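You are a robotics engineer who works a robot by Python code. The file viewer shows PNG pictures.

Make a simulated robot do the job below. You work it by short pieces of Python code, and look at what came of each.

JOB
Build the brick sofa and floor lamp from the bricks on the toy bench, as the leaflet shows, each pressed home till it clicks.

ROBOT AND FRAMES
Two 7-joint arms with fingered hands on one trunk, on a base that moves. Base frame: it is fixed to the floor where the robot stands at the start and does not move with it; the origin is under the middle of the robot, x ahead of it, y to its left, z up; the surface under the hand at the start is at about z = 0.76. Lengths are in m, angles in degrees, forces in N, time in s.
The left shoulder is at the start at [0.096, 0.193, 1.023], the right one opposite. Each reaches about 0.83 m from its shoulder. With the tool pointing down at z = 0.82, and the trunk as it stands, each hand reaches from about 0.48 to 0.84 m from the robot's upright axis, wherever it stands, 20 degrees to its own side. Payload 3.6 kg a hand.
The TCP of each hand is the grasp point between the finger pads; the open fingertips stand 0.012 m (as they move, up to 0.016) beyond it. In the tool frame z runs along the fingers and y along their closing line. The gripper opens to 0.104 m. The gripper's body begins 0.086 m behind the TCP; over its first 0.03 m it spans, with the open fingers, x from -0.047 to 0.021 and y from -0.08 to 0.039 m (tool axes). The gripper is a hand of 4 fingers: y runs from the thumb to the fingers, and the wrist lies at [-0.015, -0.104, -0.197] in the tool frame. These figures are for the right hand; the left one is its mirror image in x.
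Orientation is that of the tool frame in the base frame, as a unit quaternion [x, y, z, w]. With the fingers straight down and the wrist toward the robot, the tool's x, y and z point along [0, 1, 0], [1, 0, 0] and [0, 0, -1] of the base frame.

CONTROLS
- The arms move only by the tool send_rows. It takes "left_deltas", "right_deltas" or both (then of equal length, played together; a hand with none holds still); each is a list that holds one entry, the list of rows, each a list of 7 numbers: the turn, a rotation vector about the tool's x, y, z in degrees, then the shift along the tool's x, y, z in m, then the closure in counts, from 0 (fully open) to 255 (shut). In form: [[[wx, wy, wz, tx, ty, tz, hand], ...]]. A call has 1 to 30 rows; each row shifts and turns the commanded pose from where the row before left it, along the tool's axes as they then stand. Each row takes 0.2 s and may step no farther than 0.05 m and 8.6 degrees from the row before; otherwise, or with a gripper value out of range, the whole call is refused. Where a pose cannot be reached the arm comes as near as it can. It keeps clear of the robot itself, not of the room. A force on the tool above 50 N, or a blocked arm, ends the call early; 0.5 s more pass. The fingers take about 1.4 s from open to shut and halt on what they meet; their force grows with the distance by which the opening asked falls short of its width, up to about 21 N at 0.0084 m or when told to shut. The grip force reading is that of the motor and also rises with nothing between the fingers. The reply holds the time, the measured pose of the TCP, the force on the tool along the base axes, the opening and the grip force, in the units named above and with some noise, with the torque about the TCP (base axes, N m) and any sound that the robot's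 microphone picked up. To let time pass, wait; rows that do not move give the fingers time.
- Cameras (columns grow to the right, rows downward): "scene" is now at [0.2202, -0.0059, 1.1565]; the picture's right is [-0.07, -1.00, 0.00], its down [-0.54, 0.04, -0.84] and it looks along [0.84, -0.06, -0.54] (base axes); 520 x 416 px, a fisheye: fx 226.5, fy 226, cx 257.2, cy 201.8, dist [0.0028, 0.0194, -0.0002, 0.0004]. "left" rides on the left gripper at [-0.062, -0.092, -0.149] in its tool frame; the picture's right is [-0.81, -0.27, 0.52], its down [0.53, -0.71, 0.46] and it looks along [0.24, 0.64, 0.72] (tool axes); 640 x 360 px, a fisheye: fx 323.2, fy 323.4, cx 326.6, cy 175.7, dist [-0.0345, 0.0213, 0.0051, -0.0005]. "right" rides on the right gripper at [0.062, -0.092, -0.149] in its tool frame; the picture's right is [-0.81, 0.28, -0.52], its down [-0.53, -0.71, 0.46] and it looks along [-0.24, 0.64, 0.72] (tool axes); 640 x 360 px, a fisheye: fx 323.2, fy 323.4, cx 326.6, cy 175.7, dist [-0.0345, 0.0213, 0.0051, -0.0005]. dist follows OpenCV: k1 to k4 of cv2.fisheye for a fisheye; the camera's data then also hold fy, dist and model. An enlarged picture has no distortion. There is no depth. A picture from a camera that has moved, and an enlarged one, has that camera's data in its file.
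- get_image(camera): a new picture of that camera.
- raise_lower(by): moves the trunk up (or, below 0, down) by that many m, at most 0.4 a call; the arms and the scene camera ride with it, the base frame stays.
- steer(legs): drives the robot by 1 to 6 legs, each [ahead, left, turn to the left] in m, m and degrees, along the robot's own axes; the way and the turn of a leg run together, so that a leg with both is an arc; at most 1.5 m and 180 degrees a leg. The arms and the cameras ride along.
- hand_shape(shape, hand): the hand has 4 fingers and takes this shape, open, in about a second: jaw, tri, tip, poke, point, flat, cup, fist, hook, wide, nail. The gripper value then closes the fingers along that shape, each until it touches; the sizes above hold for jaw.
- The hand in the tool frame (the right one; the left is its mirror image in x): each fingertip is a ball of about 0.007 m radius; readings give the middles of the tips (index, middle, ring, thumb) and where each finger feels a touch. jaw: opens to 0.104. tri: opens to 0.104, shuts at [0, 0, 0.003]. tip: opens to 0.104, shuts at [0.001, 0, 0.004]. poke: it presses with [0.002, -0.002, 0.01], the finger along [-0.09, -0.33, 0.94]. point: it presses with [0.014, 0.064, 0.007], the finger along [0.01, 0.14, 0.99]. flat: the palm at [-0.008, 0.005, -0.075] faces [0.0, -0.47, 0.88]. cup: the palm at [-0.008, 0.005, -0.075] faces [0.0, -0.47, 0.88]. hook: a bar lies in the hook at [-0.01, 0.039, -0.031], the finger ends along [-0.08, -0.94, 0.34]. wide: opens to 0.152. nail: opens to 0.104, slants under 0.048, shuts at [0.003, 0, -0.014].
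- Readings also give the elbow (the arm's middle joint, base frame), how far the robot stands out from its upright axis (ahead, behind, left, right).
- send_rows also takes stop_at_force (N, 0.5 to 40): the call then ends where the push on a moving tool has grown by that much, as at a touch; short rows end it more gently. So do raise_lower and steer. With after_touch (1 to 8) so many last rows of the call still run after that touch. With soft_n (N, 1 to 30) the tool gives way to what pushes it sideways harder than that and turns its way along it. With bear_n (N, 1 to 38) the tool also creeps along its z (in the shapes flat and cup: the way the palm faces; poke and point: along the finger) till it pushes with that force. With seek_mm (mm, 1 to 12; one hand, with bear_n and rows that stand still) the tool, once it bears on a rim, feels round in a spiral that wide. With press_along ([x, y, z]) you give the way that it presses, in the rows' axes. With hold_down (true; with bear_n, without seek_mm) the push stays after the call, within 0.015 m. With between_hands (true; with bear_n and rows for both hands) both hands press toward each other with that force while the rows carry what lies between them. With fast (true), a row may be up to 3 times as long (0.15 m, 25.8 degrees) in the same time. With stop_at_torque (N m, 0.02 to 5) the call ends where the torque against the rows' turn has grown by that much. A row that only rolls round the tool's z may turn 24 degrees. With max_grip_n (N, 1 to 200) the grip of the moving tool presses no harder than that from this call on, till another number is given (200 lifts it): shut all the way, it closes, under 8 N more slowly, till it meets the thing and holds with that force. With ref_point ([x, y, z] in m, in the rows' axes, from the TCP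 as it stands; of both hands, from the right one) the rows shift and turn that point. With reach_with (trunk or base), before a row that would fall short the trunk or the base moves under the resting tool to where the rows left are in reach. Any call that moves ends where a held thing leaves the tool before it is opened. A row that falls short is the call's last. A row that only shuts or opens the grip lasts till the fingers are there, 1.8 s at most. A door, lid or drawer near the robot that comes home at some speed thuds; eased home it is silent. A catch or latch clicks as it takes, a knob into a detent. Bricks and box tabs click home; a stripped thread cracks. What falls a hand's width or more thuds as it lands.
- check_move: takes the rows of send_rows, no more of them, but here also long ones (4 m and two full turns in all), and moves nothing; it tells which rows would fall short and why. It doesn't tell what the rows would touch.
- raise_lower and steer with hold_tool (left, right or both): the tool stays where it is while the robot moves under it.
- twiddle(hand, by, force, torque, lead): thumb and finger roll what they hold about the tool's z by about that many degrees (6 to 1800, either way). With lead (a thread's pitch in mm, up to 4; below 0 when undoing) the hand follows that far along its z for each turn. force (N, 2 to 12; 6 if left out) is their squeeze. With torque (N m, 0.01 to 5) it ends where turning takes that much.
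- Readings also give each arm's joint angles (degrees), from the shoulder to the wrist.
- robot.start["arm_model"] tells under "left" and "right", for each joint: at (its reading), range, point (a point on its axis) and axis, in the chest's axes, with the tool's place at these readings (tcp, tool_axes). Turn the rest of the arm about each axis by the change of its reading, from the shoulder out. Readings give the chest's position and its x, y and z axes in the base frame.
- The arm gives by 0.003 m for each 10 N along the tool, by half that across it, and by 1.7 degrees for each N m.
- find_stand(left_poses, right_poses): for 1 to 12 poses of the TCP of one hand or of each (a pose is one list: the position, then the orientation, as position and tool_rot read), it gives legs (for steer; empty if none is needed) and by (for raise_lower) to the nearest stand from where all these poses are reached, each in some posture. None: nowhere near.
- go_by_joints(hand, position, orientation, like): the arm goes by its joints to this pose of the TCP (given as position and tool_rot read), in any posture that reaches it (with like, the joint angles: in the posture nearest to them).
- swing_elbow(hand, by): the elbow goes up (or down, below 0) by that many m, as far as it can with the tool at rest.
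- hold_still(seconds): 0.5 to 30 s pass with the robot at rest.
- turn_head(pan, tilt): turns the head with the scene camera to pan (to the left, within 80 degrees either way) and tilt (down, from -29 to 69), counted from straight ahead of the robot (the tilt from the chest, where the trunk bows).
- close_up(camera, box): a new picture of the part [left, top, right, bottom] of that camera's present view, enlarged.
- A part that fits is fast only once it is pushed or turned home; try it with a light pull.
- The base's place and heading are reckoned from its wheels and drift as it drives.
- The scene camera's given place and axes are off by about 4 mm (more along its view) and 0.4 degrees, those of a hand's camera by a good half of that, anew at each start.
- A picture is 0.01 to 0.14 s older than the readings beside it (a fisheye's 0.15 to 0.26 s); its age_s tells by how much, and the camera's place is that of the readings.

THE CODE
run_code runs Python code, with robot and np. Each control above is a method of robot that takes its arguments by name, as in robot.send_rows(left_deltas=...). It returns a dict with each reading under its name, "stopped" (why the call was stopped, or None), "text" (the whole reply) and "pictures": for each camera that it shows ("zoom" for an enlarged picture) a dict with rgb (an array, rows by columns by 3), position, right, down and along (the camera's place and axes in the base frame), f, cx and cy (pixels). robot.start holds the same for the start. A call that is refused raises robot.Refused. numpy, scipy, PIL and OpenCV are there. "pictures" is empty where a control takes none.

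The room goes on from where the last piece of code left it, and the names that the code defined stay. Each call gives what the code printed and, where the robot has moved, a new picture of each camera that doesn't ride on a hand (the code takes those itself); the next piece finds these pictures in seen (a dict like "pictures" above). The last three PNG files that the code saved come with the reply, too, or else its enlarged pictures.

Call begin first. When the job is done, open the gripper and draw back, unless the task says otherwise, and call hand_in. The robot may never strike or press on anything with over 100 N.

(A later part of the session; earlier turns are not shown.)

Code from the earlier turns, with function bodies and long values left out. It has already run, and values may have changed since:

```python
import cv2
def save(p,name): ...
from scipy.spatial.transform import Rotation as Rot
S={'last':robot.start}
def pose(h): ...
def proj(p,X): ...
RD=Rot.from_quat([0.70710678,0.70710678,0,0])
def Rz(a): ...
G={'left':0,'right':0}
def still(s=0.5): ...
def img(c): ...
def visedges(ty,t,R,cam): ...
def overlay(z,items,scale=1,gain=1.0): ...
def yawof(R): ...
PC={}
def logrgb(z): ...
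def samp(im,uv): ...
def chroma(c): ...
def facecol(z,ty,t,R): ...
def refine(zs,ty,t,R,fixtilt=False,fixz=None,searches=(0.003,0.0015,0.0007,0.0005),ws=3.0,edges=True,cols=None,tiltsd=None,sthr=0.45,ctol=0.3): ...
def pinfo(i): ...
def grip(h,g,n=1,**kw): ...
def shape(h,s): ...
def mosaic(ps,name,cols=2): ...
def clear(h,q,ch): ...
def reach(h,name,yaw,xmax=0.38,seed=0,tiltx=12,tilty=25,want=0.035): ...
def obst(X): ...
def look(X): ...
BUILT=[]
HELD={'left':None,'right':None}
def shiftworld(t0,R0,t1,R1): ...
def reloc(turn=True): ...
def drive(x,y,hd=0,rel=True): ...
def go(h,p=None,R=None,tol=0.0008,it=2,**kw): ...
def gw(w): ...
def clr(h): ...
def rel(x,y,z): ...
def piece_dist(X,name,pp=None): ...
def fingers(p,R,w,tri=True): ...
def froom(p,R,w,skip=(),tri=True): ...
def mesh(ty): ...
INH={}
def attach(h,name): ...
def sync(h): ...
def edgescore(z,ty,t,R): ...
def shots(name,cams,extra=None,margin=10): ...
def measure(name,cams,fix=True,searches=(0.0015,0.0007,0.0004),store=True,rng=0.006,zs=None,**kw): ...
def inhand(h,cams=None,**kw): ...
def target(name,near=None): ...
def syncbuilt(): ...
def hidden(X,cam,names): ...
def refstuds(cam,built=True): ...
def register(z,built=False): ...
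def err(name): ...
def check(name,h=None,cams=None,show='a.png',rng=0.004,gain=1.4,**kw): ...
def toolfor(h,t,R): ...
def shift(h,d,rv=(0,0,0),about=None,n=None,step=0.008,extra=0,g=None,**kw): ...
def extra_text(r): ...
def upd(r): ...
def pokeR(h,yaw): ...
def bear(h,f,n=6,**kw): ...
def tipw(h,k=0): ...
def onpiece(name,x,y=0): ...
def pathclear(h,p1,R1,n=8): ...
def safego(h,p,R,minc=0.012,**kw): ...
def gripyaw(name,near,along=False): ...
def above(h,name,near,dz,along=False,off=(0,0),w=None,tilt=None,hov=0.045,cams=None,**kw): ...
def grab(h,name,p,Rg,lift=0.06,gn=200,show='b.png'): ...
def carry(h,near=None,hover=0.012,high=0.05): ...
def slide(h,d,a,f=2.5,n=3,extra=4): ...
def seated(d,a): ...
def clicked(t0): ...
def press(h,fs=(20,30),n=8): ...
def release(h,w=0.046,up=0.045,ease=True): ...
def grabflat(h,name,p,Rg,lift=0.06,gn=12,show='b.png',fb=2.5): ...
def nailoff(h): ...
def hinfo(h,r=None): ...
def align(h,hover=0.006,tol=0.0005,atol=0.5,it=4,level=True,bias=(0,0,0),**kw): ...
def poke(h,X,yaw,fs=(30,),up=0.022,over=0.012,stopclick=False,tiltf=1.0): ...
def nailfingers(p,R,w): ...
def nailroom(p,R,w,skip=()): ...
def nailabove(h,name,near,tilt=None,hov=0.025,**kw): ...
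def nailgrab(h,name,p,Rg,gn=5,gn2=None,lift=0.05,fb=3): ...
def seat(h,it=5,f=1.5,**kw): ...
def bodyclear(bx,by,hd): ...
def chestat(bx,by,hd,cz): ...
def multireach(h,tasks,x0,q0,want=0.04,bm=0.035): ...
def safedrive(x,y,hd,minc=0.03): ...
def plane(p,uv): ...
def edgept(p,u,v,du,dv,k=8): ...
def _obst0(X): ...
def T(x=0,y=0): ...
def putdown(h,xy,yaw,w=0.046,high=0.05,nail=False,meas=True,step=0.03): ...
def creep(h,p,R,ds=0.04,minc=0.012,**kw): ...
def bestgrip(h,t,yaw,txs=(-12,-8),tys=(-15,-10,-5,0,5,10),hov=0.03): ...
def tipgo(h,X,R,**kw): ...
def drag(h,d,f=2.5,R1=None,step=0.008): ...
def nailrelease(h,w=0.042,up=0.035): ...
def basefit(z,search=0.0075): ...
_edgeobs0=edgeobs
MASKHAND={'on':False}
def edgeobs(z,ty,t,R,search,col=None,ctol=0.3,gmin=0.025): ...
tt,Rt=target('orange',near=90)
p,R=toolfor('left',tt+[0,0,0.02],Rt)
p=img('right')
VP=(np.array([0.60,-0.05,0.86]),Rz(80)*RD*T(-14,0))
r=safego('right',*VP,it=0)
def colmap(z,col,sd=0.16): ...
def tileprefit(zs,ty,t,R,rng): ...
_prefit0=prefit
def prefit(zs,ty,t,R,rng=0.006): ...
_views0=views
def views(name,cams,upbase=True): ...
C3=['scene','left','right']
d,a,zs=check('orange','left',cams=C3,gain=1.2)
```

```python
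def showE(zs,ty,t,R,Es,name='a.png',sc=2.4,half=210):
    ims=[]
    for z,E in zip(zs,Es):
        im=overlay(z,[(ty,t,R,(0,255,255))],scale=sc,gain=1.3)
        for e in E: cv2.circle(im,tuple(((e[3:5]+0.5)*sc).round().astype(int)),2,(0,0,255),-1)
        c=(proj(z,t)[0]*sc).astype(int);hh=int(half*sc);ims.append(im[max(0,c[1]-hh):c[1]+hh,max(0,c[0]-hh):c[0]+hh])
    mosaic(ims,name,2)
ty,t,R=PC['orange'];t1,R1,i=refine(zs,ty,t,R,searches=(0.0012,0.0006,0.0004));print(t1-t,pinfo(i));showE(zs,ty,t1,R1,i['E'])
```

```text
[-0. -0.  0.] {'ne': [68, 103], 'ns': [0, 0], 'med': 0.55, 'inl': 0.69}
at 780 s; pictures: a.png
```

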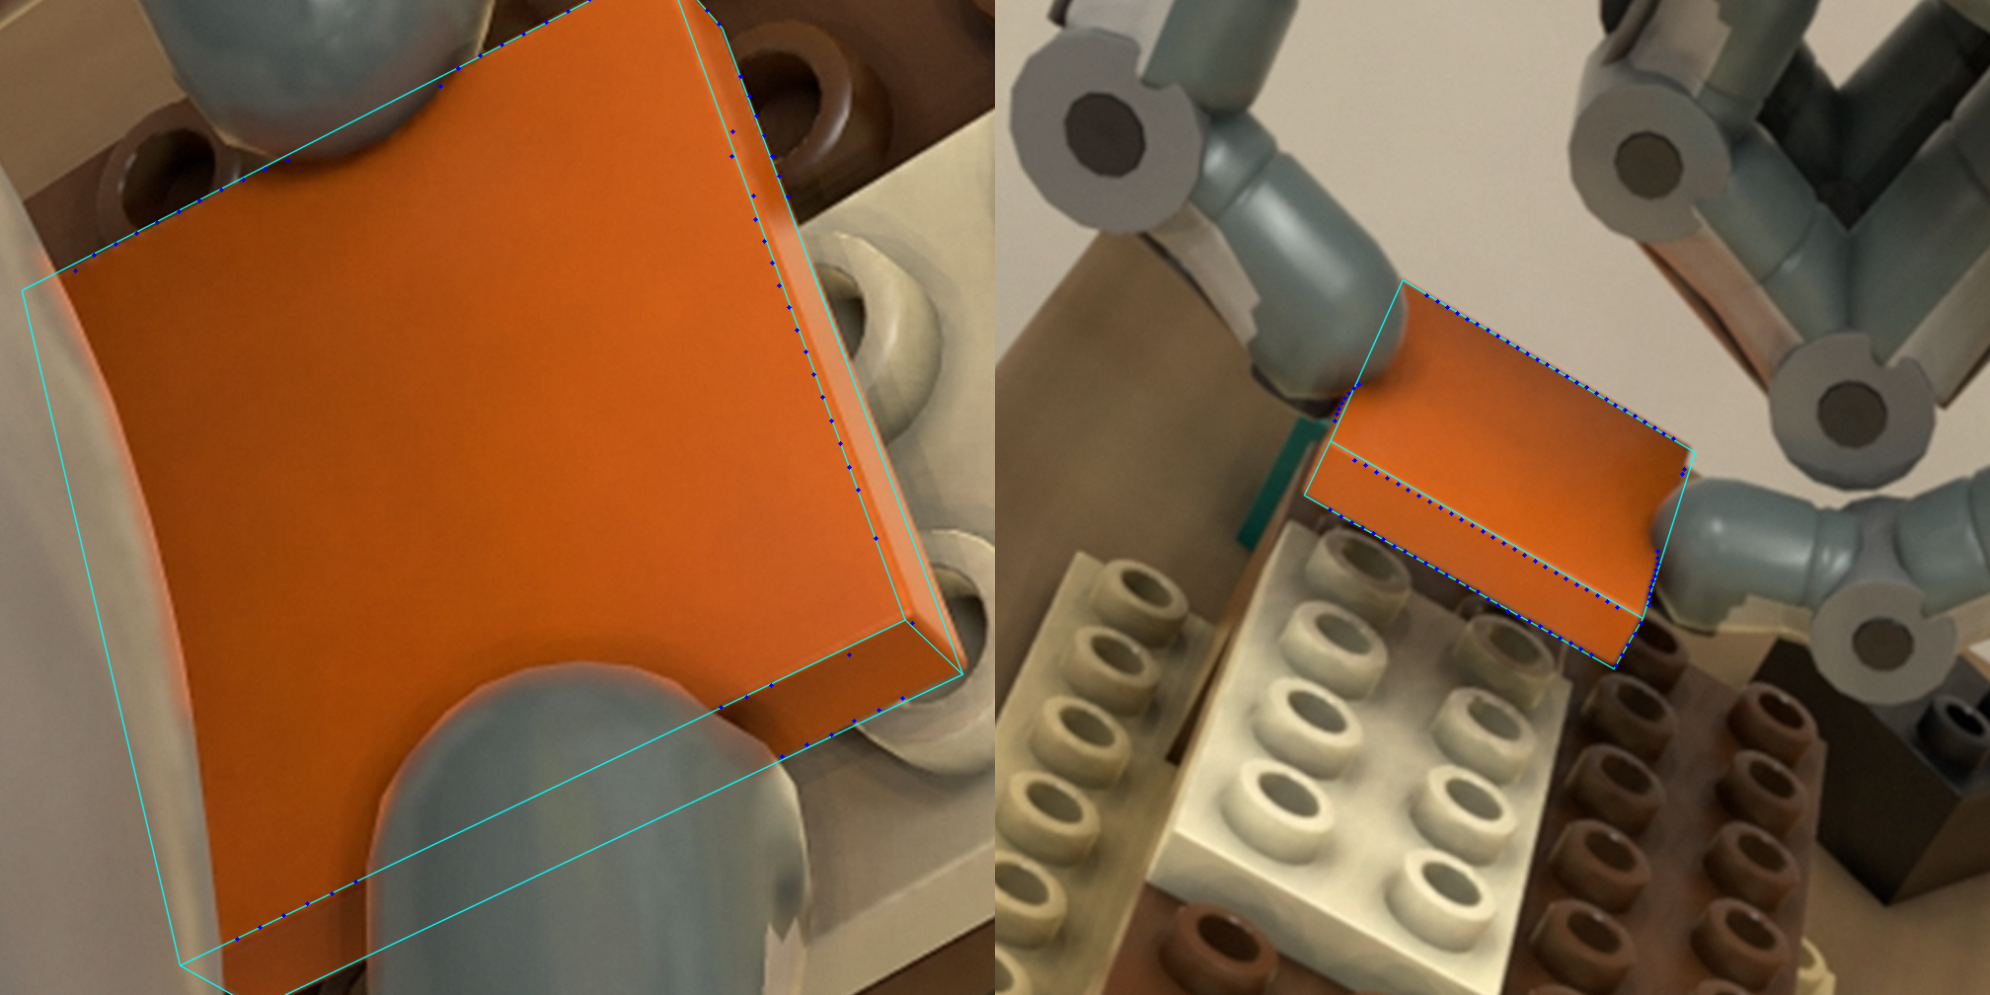

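```python
kw=dict(cams=C3,gain=1.2,rng=0.002)
d,a=align('left',hover=0.0065,it=4,**kw)
r=bear('left',1.5,n=12);d,a,zs=check('orange','left',**kw);hinfo('left')
seat('left',**kw)
```

```text
orange off target mm [-0.68  3.3  18.8 ] deg [ 7.44 -1.96 -0.62] {'ne': [59, 90], 'ns': [0, 0], 'med': 0.3, 'inl': 0.74}
orange off target mm [-0.04  0.77  6.66] deg [ 0.86  0.31 -0.14] {'ne': [64, 103], 'ns': [0, 0], 'med': 0.68, 'inl': 0.6}
orange off target mm [-1.07 -4.43  7.45] deg [-3.8   0.68 -2.39] {'ne': [58, 79], 'ns': [0, 0], 'med': 0.62, 'inl': 0.64}
orange off target mm [0.06 0.33 4.6 ] deg [-9.04 -0.51 -0.73] {'ne': [73, 92], 'ns': [0, 0], 'med': 0.91, 'inl': 0.54}
orange off target mm [ 0.5  -0.28  5.28] deg [-4.44 -1.41 -0.84] {'ne': [59, 80], 'ns': [0, 0], 'med': 0.95, 'inl': 0.5}
bear 1.5 moved [-0.3  0.1 -3.6] F [-0.6, -0.1, 1.8] T [-0.03, 0.06, -0.02] None
orange off target mm [0.39 3.72 2.73] deg [-0.38 -0.83  1.85] {'ne': [60, 83], 'ns': [0, 0], 'med': 0.52, 'inl': 0.63}
 w 0.0264 gf 7.3 F [0.09, 0.02, 0.47] tips [[-0.0014, 0.02, -0.0139], [0.0088, -0.0028, -0.0575], [0.026, -0.0037, -0.0649], [-0.0024, -0.0219, -0.0153]] touch [[0.0015, 0.0151, -0.0107], None, None, [0.0005, -0.0163, -0.0083]]
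slide moved [ 0.8 -4.4 -0.8] F [-0.1, 0.1, 0.4] None
 base moved [-0.29 -2.36  0.  ] 0.26 (42, 0.023302173061267695)
orange off target mm [0.77 2.42 2.15] deg [ 0.97 -0.69 -0.33] {'ne': [60, 91], 'ns': [0, 0], 'med': 0.41, 'inl': 0.62}
slide moved [-1.5 -1.8 -0.3] F [-0.4, -0.7, 1.7] None
 base moved [-0.9  -2.09  0.  ] 0.06 (42, 0.034074973342299586)
orange off target mm [0.5  2.54 2.46] deg [3.27 0.46 0.2 ] {'ne': [57, 82], 'ns': [0, 0], 'med': 0.42, 'inl': 0.71}
slide moved [ 0.3 -2.5  0.7] F [-0.5, 1.4, 1.1] None
 base moved [-0.22 -3.04  0.  ] -0.04 (42, 0.025002488307308113)
orange off target mm [0.52 0.54 2.64] deg [ 0.55 -0.59 -0.27] {'ne': [69, 90], 'ns': [0, 0], 'med': 0.45, 'inl': 0.67}
slide moved [-1.6 -2.   0.8] F [0.9, 0.7, 1.8] None
 base moved [-0.96 -0.35  0.  ] 0.3 (42, 0.03464124045203221)
orange off target mm [-0.5   1.73  4.22] deg [0.72 1.13 0.38] {'ne': [58, 43], 'ns': [0, 0], 'med': 0.25, 'inl': 0.65}
slide moved [ 0.5  0.  -1.3] F [0.3, 0.9, 3.0] None
 base moved [ 0.54 -1.8   0.  ] -0.4 (42, 0.03802252378105209)
orange off target mm [0.53 2.53 2.26] deg [ 2.39 -0.51 -0.28] {'ne': [61, 88], 'ns': [0, 0], 'med': 0.57, 'inl': 0.72}
seated False
at 796 s; pictures: scene, a.png
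```

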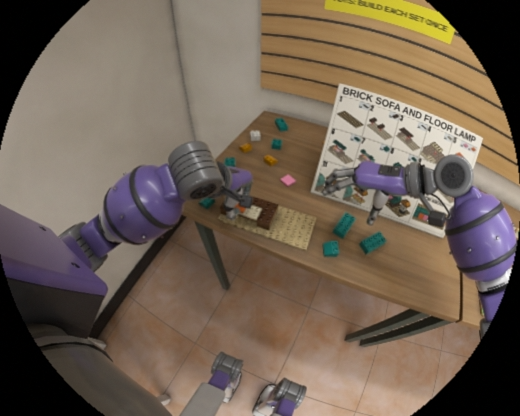

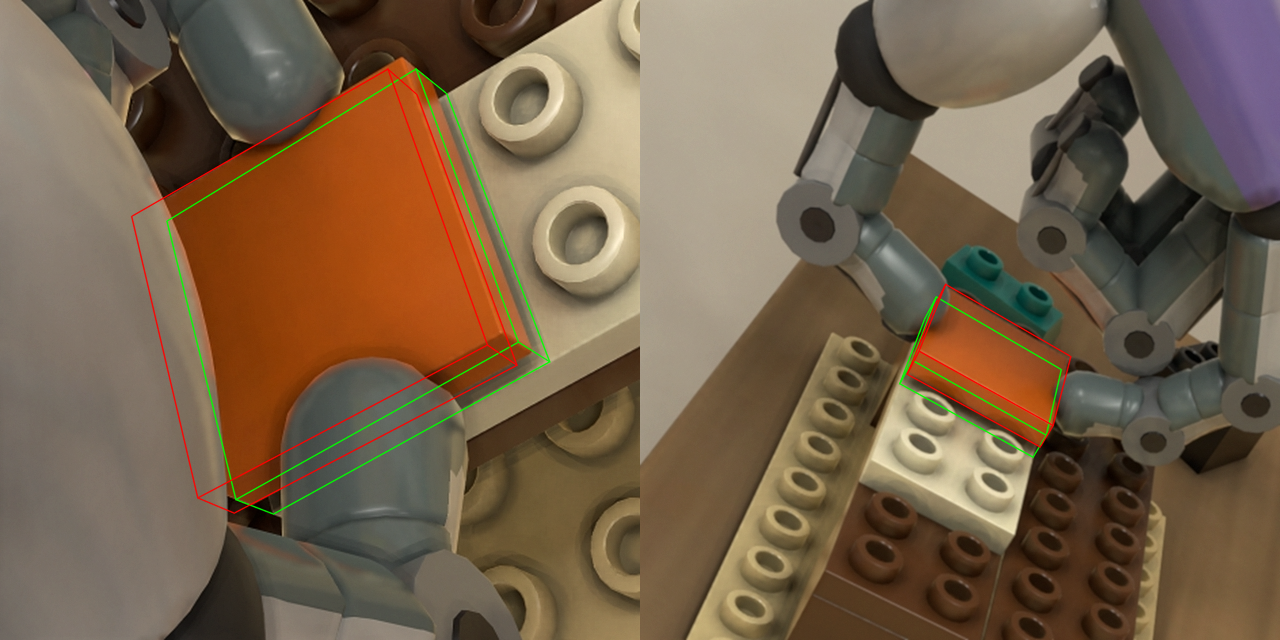

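```python
zs=views('orange',C3);tt,Rt=target('orange')
t1,R1,i=refine(zs,'t22',tt+[0,0,0.0032],Rt,searches=(0.0007,0.0004),tiltsd=2);print((t1-tt)*1000,np.degrees((R1*Rt.inv()).as_rotvec()),pinfo(i));showE(zs,'t22',t1,R1,i['E'],sc=2,half=250)
```

```text
[0.3511 0.5228 2.764 ] [ 0.9198 -0.2832 -0.2681] {'ne': [70, 91], 'ns': [0, 0], 'med': 0.48, 'inl': 0.67}
at 796 s; pictures: a.png
```

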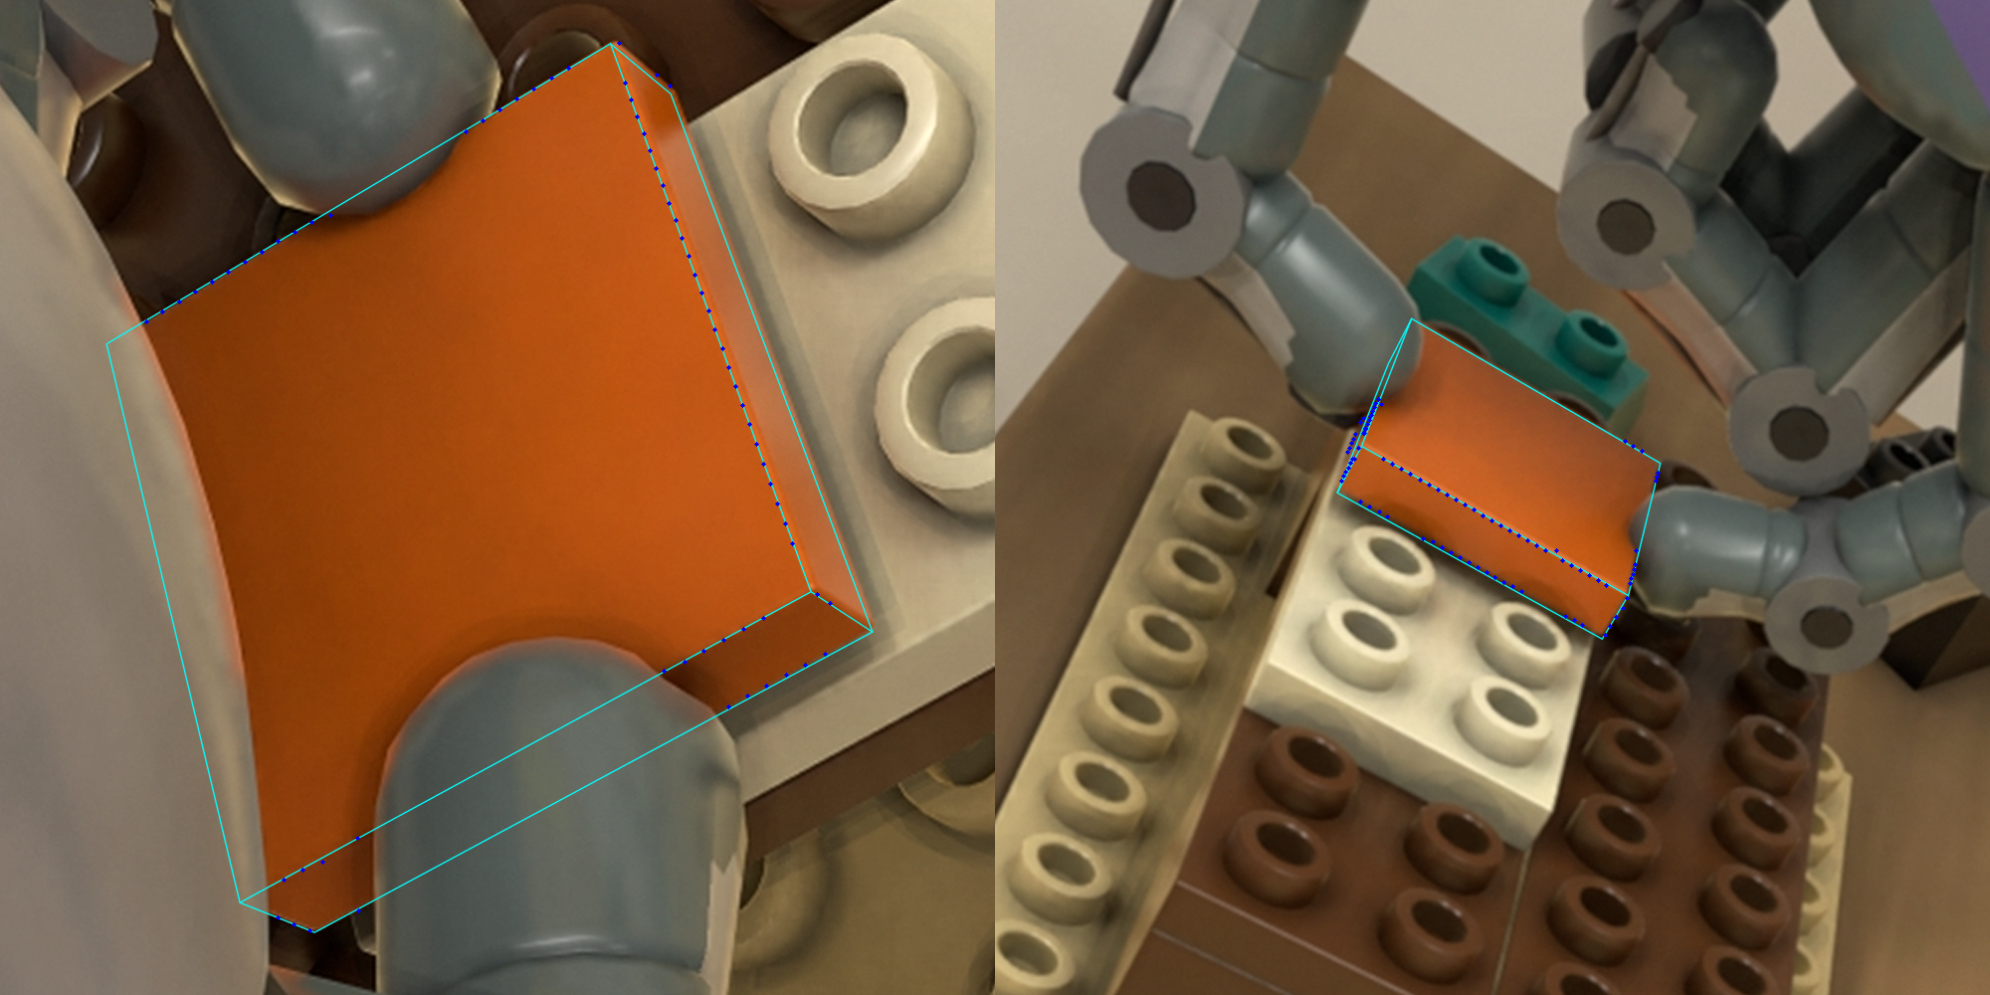

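```python
PC['orange']=['t22',t1,R1];attach('left','orange');MASKHAND['on']=False
def tilefit(zs,t,R,spread=0.0012,tiltsd=None,n=1):
    best=None;starts=[np.zeros(3)]+[s*spread*np.eye(3)[i] for i in range(3) for s in (-1,1)]
    for d in starts:
        t1,R1,i=refine(zs,'t22',t+d,R,searches=(0.0012,0.0006,0.0004),tiltsd=tiltsd,ctol=0.6)
        sc=sum(i['ne'])*i['inl']-np.linalg.norm(t1-t)*3000
        if best is None or sc>best[0]: best=(sc,t1,R1,i)
    return best[1:]
def tcheck(name,h=None,cams=C3,tiltsd=None,spread=0.0012):
    if h: sync(h)
    zs=views(name,cams);t1,R1,i=tilefit(zs,*PC[name][1:],spread=spread,tiltsd=tiltsd);PC[name]=['t22',t1,R1]
    if h: attach(h,name)
    d,a=err(name);print(name,'off target mm',(d*1000).round(2),'deg',a.round(2),pinfo(i));mosaic([overlay(z,[('t22',)+target(name)+((0,255,0),),PC[name]+[(0,0,255)]],gain=1.2) for z in zs],'a.png',3);return d,a,zs
grip('left',255,3,max_grip_n=3);release('left',w=0.042,up=0.035,ease=False)
d,a,zs=tcheck('orange')
```

```text
orange off target mm [0.23 0.28 3.16] deg [ 0.51  0.51 -0.31] {'ne': [129, 106, 157], 'ns': [0, 0, 0], 'med': 0.32, 'inl': 0.8}
at 800 s; pictures: scene, a.png
```

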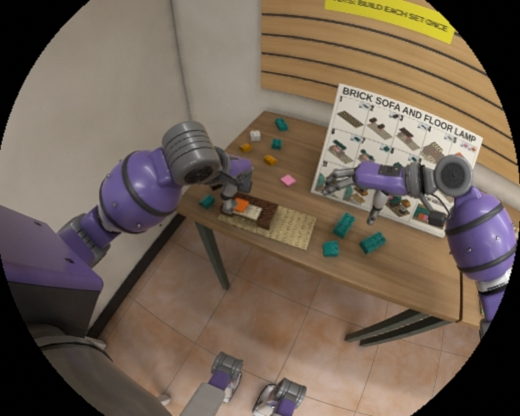

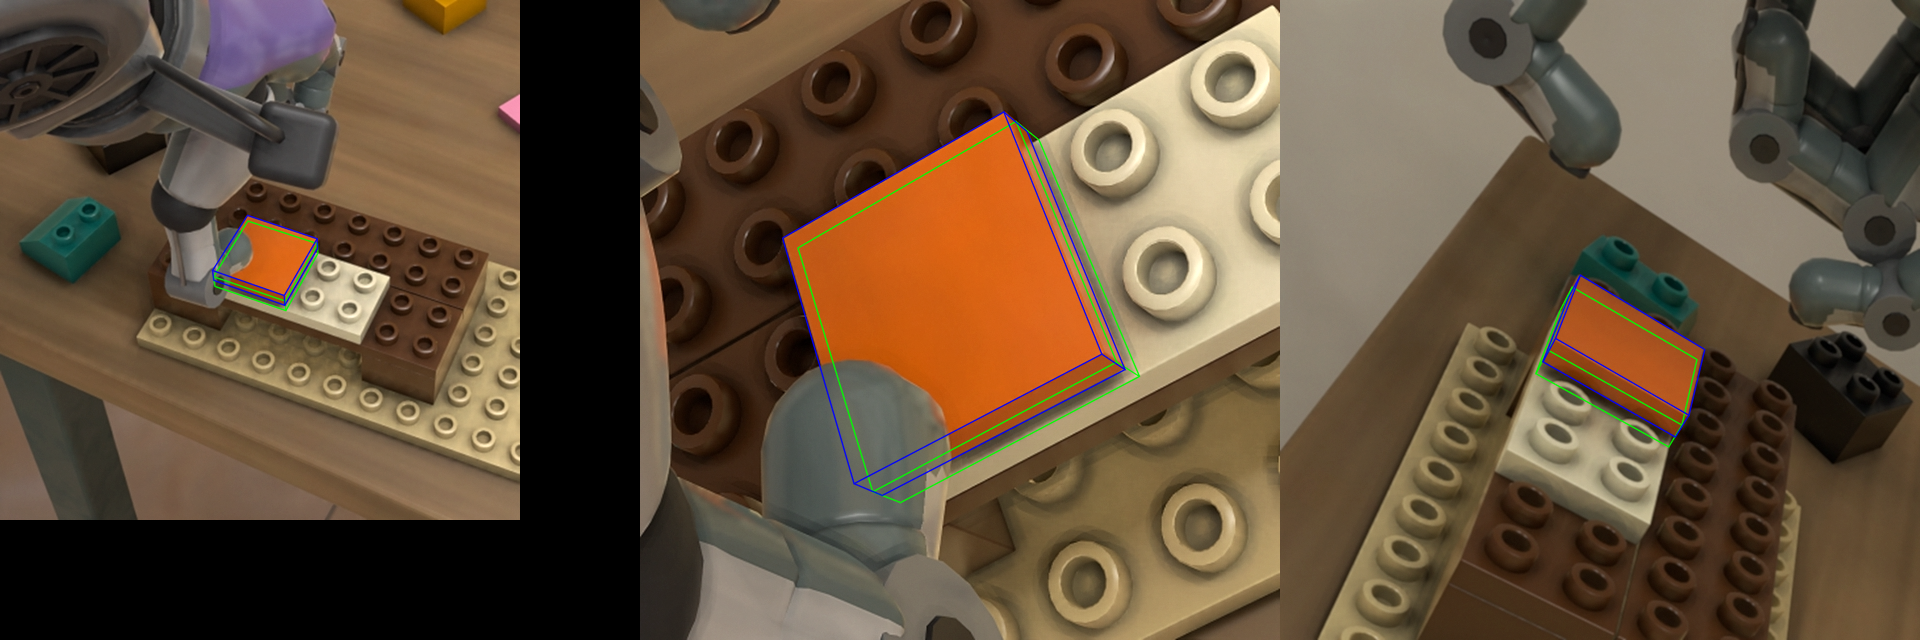

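```python
def poke(h,X,yaw,fs=(30,),up=0.022,over=0.014,stopclick=False,tiltf=1.0):
    R=Rz(yaw)*RD*Rot.from_rotvec(((Rz(yaw)*RD).inv()*pokeR(h,yaw)).as_rotvec()*tiltf)
    tip=np.array(S['last'][h+'_fingertips'][0]);p=np.array(X)+[0,0,0.0075]-R.apply(tip);t0=S['last']['clock']
    p0=pose(h)[0]
    if np.linalg.norm((p0-p)[:2])>0.004 or (pose(h)[1].inv()*R).magnitude()>0.05: safego(h,[p[0],p[1],max(p0[2],p[2]+up)],R,step=0.03,it=0)
    go(h,p+[0,0,over],R,step=0.012,it=1,tol=0.0012)
    tip=np.array(S['last'][h+'_fingertips'][0]);p=np.array(X)+[0,0,0.0075]-R.apply(tip);go(h,p+[0,0,0.008],R,step=0.012,it=0)
    bear(h,3,n=12);print('  tip vs point',((tipw(h)-X)*1000).round(1))
    for f in fs:
        r=bear(h,f,n=8);print('  tip vs point',((tipw(h)-X)*1000).round(1))
        if r['stopped'] or (stopclick and clicked(t0)): break
    shift(h,[0,0,up+0.0003*f],step=0.01);r=still();print('  after',r[h+'_mean force'],((tipw(h)-X)*1000).round(1));return bool(clicked(t0))
shape('left','poke');still(1)
ok=poke('left',onpiece('orange',0,0),-45,fs=(10,22));PC['orange'][1][2]-=0.003;d,a,zs=tcheck('orange');print(ok)
```

```text
bear 3 moved [ 1.6 -1.  -5.5] F [0.1, -1.3, 2.4] T [-0.03, -0.01, -0.03] None
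  tip vs point [2.2 0.2 8.5]
bear 10 moved [-1.1  0.2 -1.2] F [0.1, -1.7, 10.4] T [-0.1, -0.03, 0.0] None
  tip vs point [1.1 0.4 7.3]
  >> 815.1 ['heard: click']
bear 22 moved [ 0.3 -0.5 -1.9] F [0.2, -1.9, 20.5] T [-0.1, -0.05, -0.02] None
  tip vs point [1.  1.3 4.2]
  after [-0.23, 0.29, 0.04] [ 1.5  1.  24.3]
 base moved [-2.03  2.35  0.  ] 0.34 (44, 0.035609858471815414)
orange off target mm [ 0.23  0.08 -0.21] deg [ 0.71 -0.2   0.1 ] {'ne': [156, 159, 134], 'ns': [0, 0, 0], 'med': 0.43, 'inl': 0.75}
True
at 817 s; pictures: scene, a.png
```

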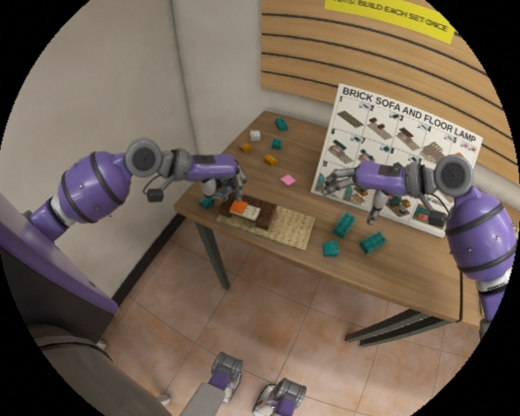

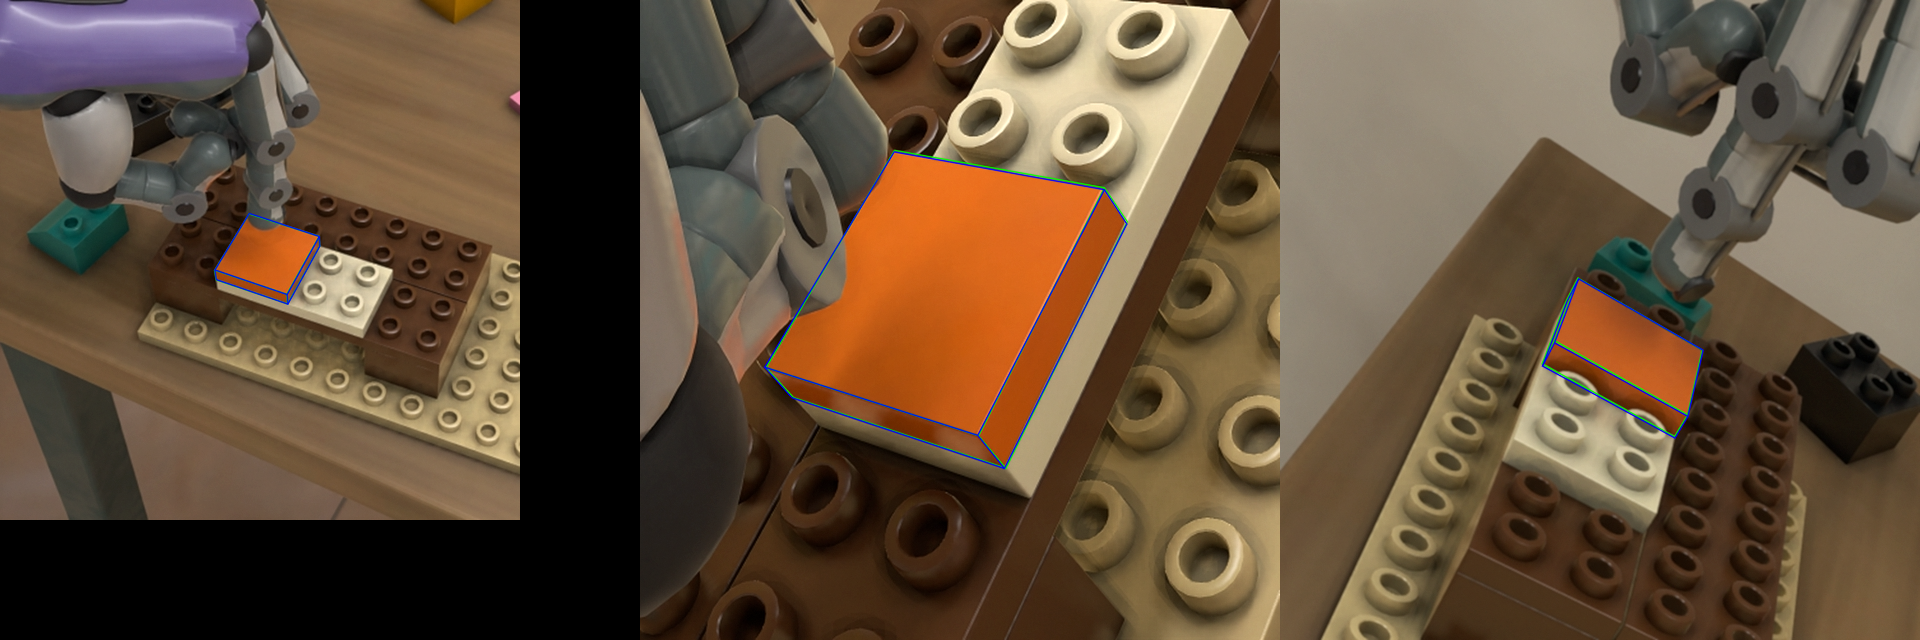

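```python
BUILT.append('orange');syncbuilt();print(PC['base'][1],yawof(PC['base'][2]))
r=safego('right',[0.58,-0.10,0.87],VP[1],it=0)
r=safego('left',[0.66,0.17,0.86],Rz(-27)*RD,it=0)
p,Rg=nailabove('left','pink',-27,rng=0.005)
def nailgrab_t(h,name,p,Rg,gn=5,gn2=7,lift=0.06,fb=3):
    go(h,p+[0,0,0.005],Rg,step=0.008);bear(h,fb,n=10);print('at',((pose(h)[0]-p)*1000).round(1))
    G[h]=255;bear(h,fb,n=12,max_grip_n=gn);still();bear(h,fb,n=5,max_grip_n=gn2);still();hinfo(h)
    zs,m=measure(name,[h],rng=0.003);attach(h,name)
    r=shift(h,[0,0,0.012],step=0.004);r2=shift(h,[0,0,lift-0.012],step=0.008);still();hinfo(h);sync(h)
    mosaic([overlay(zs[0],[m]),overlay(shots(name,[h])[0],[PC[name]])],'b.png')
nailgrab_t('left','pink',p,Rg)
```

```text
[0.555  0.1218 0.7606] -87.33208876722523
room {'pink': 5.4, 'base': 45.3, 'brownB': 61.0}
pink [0.7027 0.1184 0.7606] d [-1.01 -0.14  0.  ] rpy [ 0.    0.   63.57] {'ne': [141], 'ns': [0], 'med': 1.16, 'inl': 0.34}
[76.0, 30.6, -39.6, 86.6, 44.8, -68.2, 6.1] [0.034 0.118 0.309 0.025]
bear 3 moved [ 1.2 -1.8 -4. ] F [0.0, -0.6, 4.9] T [-0.01, 0.01, 0.02] None
at [ 1.9 -2.  -0.9]
bear 3 moved [-1.3  2.1 -1.3] F [-1.0, 0.6, 3.2] T [0.0, -0.02, -0.04] None
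bear 3 moved [0. 0. 0.] F [-0.4, 0.8, 3.6] T [-0.02, -0.01, -0.02] None
 w 0.0266 gf 7.2 F [-0.65, 0.63, 3.25] tips [[-0.0018, 0.0195, -0.0137], [0.0088, -0.0019, -0.0591], [0.0251, -0.0035, -0.0652], [-0.0017, -0.0214, -0.0143]] touch [[0.0004, 0.0157, -0.0098], None, None, [0.0008, -0.0162, -0.0098]]
pink [0.7005 0.1208 0.7606] d [-2.18  2.42  0.  ] rpy [ 0.    0.   62.08] {'ne': [105], 'ns': [0], 'med': 0.42, 'inl': 0.6}
 w 0.0264 gf 7.3 F [-0.21, -0.16, -0.18] tips [[-0.0018, 0.0195, -0.0137], [0.0088, -0.0019, -0.0591], [0.0251, -0.0035, -0.0652], [-0.0017, -0.0214, -0.0143]] touch [[-0.0001, 0.0153, -0.0101], None, None, [0.0009, -0.0164, -0.0092]]
at 841 s; pictures: scene, a.png, b.png
```

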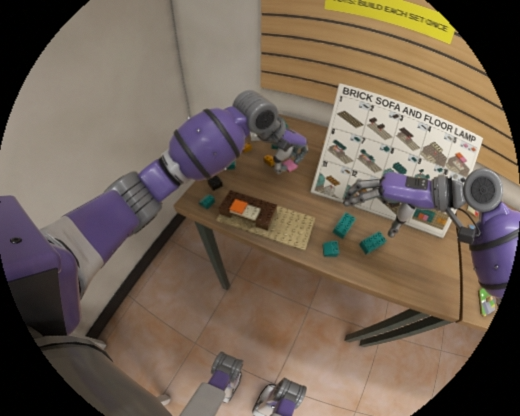

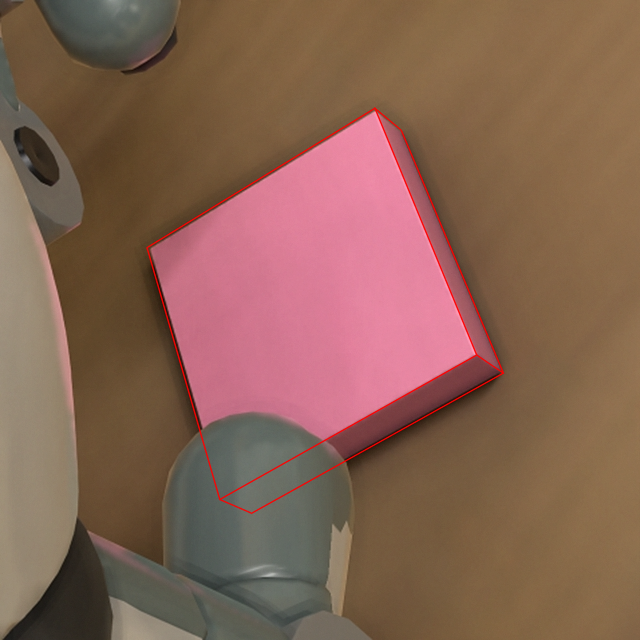

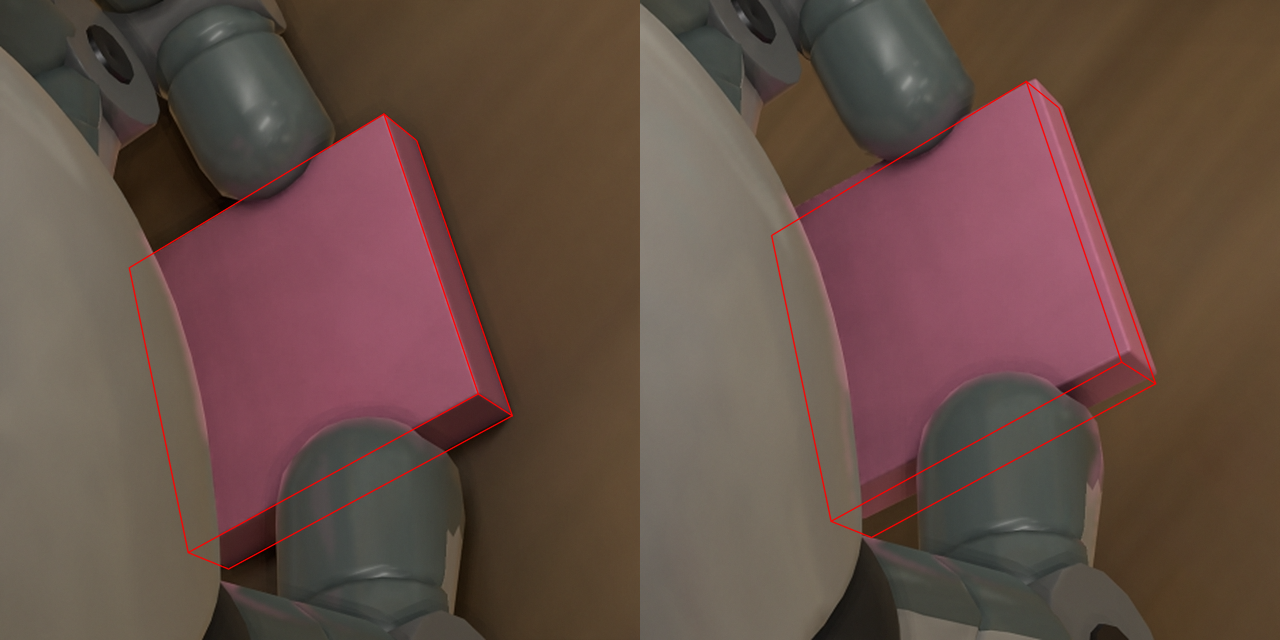

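```python
tt,Rt=target('pink',near=90);p,R=toolfor('left',tt+[0,-0.001,0.018],Rt)
r=safego('left',p+[0,0,0.015],R,step=0.012,astep=4,it=0);r=go('left',p,R,step=0.008,it=0);hinfo('left')
VP=(np.array([0.59,-0.07,0.86]),Rz(80)*RD*T(-14,0));r=safego('right',*VP,it=0)
d,a,zs=tcheck('pink','left',spread=0.002);d,a,zs=tcheck('pink','left')
```

```text
w 0.0264 gf 7.0 F [-0.23, 0.06, 0.14] tips [[-0.0018, 0.0195, -0.0137], [0.0088, -0.0019, -0.0591], [0.0251, -0.0035, -0.0652], [-0.0015, -0.0221, -0.0155]] touch [[0.0, 0.0152, -0.0093], None, None, [0.0013, -0.0171, -0.0091]]
pink off target mm [-0.65  1.16 16.73] deg [ 7.51  0.89 -0.08] {'ne': [106, 129], 'ns': [0, 0], 'med': 0.36, 'inl': 0.73}
pink off target mm [-0.64  1.16 16.72] deg [ 7.55  0.83 -0.04] {'ne': [105, 134], 'ns': [0, 0], 'med': 0.31, 'inl': 0.75}
at 848 s; pictures: scene, a.png
```

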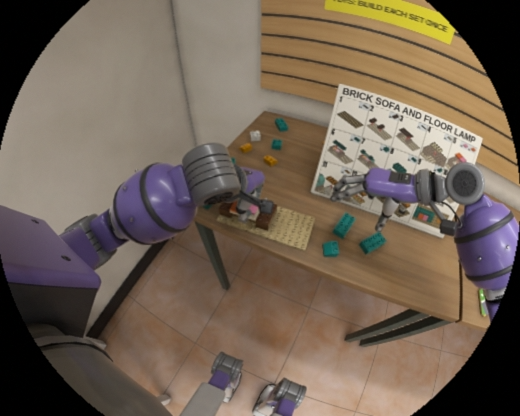

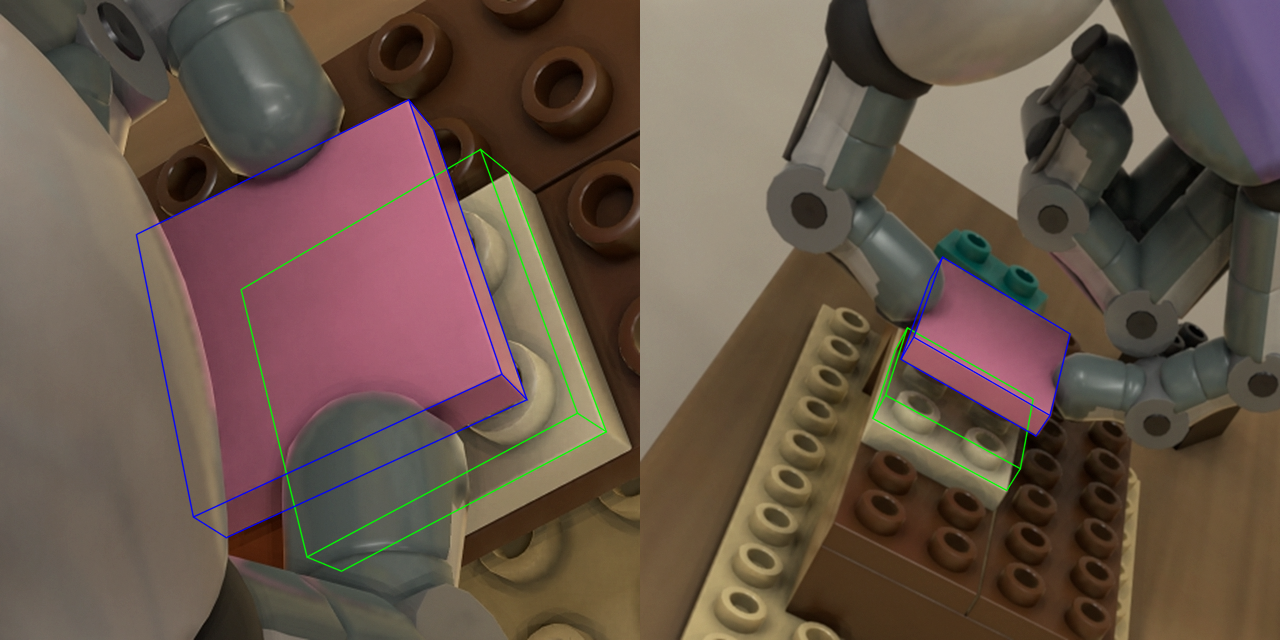

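```python
_check0=check
def check(name,h=None,cams=None,**kw):
    if PC[name][0]=='t22': return tcheck(name,h,C3)
    return _check0(name,h,cams,**kw)
def seated(d,a): return np.linalg.norm(d[:2])<0.0006 and d[2]<0.0036 and abs(a[2])<0.8
d,a=align('left',hover=0.008,it=3,bias=(0,-0.001,0),tol=0.0007,atol=0.8)
r=bear('left',1.5,n=14);d,a,zs=check('pink','left');hinfo('left')
seat('left',it=2)
```

```text
pink off target mm [-0.63  1.17 16.71] deg [ 7.56  0.85 -0.06] {'ne': [105, 133], 'ns': [0, 0], 'med': 0.3, 'inl': 0.74}
pink off target mm [ 1.16 -0.4   8.24] deg [ 0.48 -0.17  0.35] {'ne': [106, 137], 'ns': [0, 0], 'med': 0.38, 'inl': 0.77}
pink off target mm [ 1.09 -0.74  7.07] deg [ 0.25 -0.2   0.14] {'ne': [101, 134], 'ns': [0, 0], 'med': 0.45, 'inl': 0.72}
pink off target mm [-0.06 -0.99  7.74] deg [ 1.6  -2.09 -0.85] {'ne': [105, 134], 'ns': [0, 0], 'med': 0.49, 'inl': 0.69}
bear 1.5 moved [-0.2  0.3 -4.1] F [-0.7, 0.3, 2.3] T [0.03, -0.02, 0.0] None
pink off target mm [-0.17 -0.72  4.02] deg [ 1.57 -1.7  -0.96] {'ne': [107, 138], 'ns': [0, 0], 'med': 0.38, 'inl': 0.69}
 w 0.0261 gf 7.5 F [0.03, 0.28, 0.91] tips [[-0.0018, 0.0195, -0.0137], [0.0088, -0.0019, -0.0591], [0.0251, -0.0035, -0.0652], [-0.0006, -0.0229, -0.0134]] touch [[0.0012, 0.0147, -0.0094], None, None, [0.0013, -0.0173, -0.0091]]
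slide moved [ 1.   2.  -0.1] F [0.6, 0.2, 1.8] None
pink off target mm [0.1  0.08 3.55] deg [ 0.95 -2.62  0.14] {'ne': [95, 134], 'ns': [0, 0], 'med': 0.41, 'inl': 0.73}
seated True
at 856 s; pictures: scene, a.png
```

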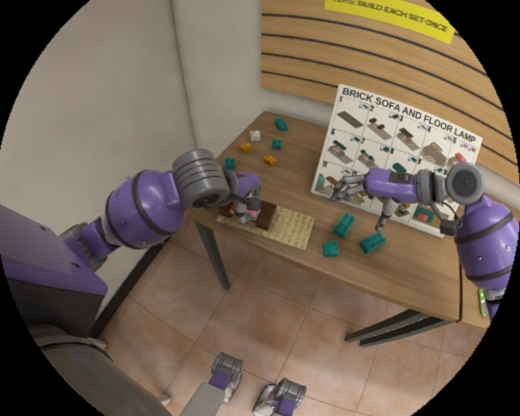

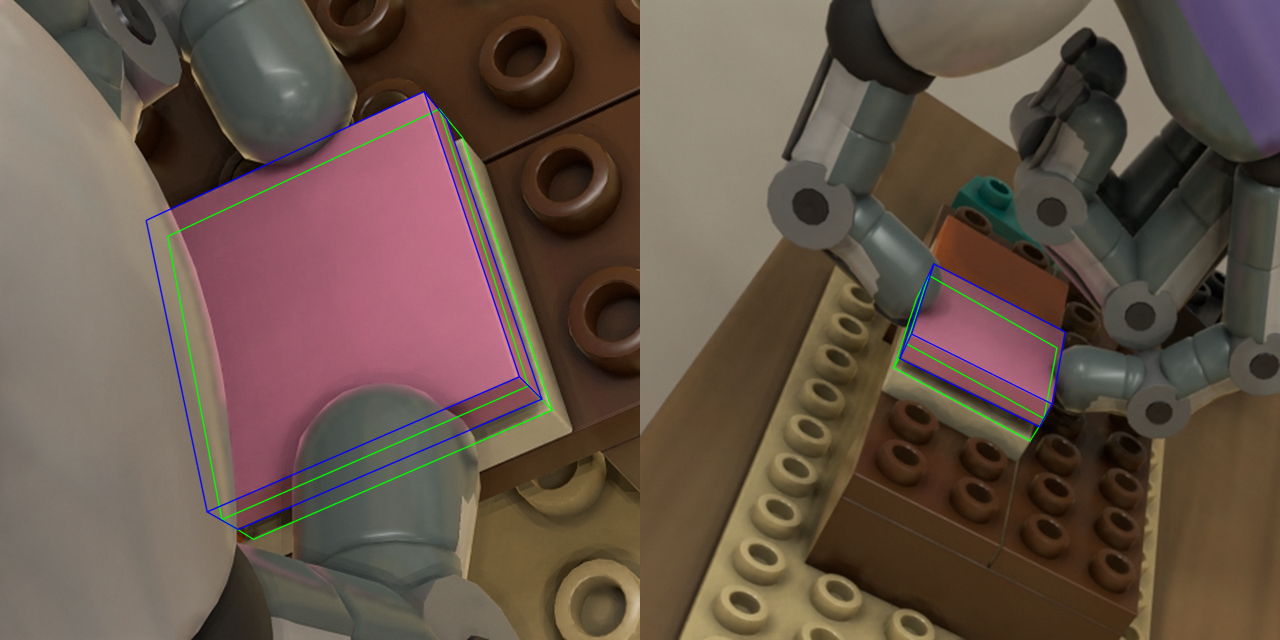

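```python
print(HELD, BUILT, S['last']['clock'])
r=still();hinfo('left');print(r['clock'],r['left_shape'],r['left_position'],r['right_position'],r['robot x, y, heading'])
d,a,zs=tcheck('pink','left' if HELD['left']=='pink' else None)
```

```text
{'left': 'pink', 'right': None} ['brownA', 'brownB', 'plateA', 'plateB', 'tan', 'orange'] 855.8
 w 0.0261 gf 6.9 F [0.37, -1.03, 1.6] tips [[-0.0018, 0.0195, -0.0137], [0.0088, -0.0019, -0.0591], [0.0251, -0.0035, -0.0652], [-0.0006, -0.0229, -0.0134]] touch [[0.0011, 0.0145, -0.0094], None, None, [0.0011, -0.0171, -0.009]]
856.3 nail [0.5406, 0.1501, 0.7963] [0.5916, -0.0713, 0.8591] [0.0774, -0.0282, 0.2]
pink off target mm [0.15 0.13 3.46] deg [ 1.1  -2.61  0.16] {'ne': [98, 135], 'ns': [0, 0], 'med': 0.52, 'inl': 0.71}
at 856 s; pictures: scene, a.png
```

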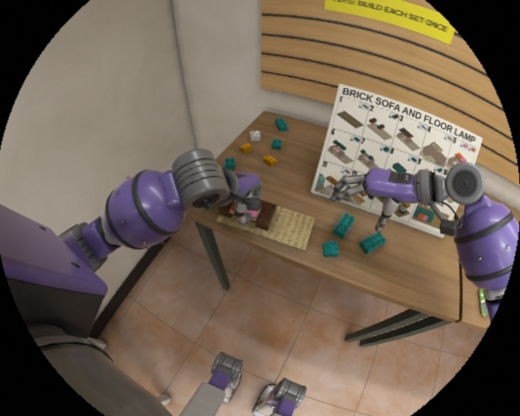

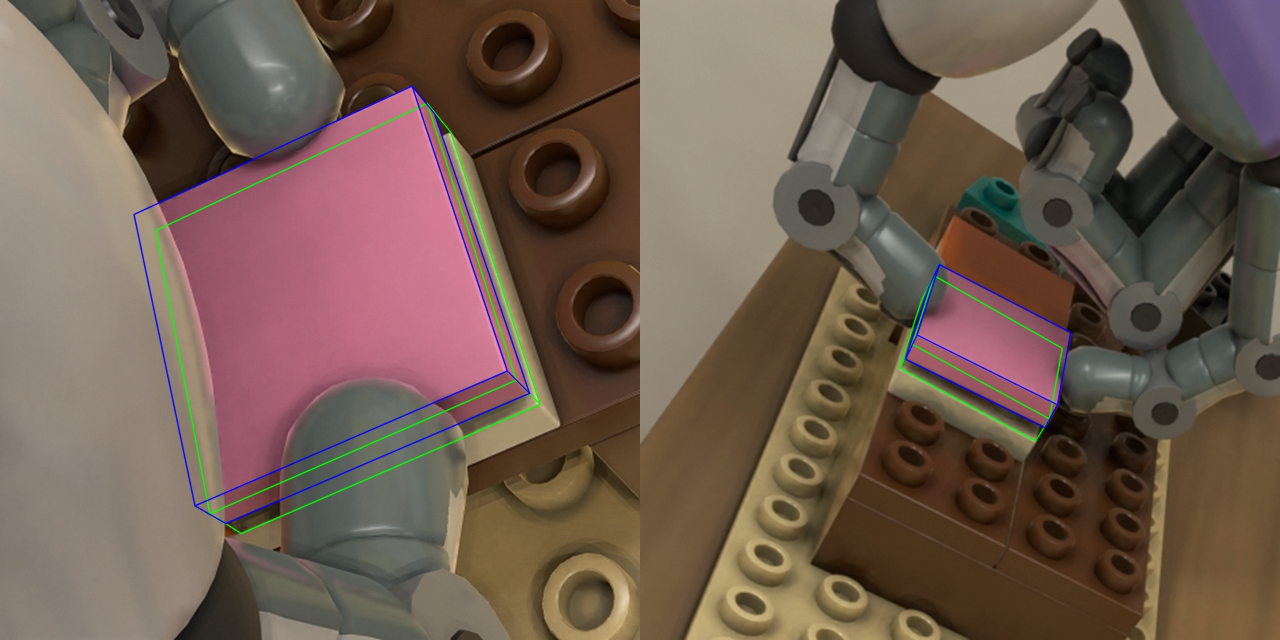

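```python
bear('left',3,n=6);grip('left',255,3,max_grip_n=3);release('left',w=0.042,up=0.035,ease=False)
d,a,zs=tcheck('pink');assert np.linalg.norm(d[:2])<0.0007 and d[2]<0.0038
shape('left','poke');still(1)
ok=poke('left',onpiece('pink',0,0),-45,fs=(10,22));PC['pink'][1][2]-=0.003;d,a,zs=tcheck('pink');print(ok)
```

```text
bear 3 moved [ 1.1 -0.6  0.4] F [0.3, -0.5, 1.6] T [-0.02, -0.04, -0.03] None
pink off target mm [0.16 0.05 3.1 ] deg [ 1.44 -2.19  0.33] {'ne': [129, 138, 162], 'ns': [0, 0, 0], 'med': 0.4, 'inl': 0.81}
bear 3 moved [ 1.1 -0.7 -5.6] F [-0.5, 0.5, 2.4] T [-0.04, -0.01, 0.0] None
  tip vs point [0.1 0.2 9. ]
  >> 875.1 ['heard: click']
bear 10 moved [-0.1  0.8 -3.7] F [1.2, 0.0, 7.6] T [-0.05, -0.03, 0.0] None
  tip vs point [-1.1  1.9  4.2]
bear 22 moved [ 0.  -0.1  0.3] F [-4.0, 1.9, 20.7] T [-0.11, -0.04, -0.05] None
  tip vs point [-0.1  0.5  4.8]
  after [-0.13, 0.18, 0.08] [ 0.1  1.3 20.2]
pink off target mm [ 0.15  0.05 -0.03] deg [-0.17 -0.59  0.18] {'ne': [138, 117, 171], 'ns': [0, 0, 0], 'med': 0.41, 'inl': 0.85}
True
at 879 s; pictures: scene, a.png
```

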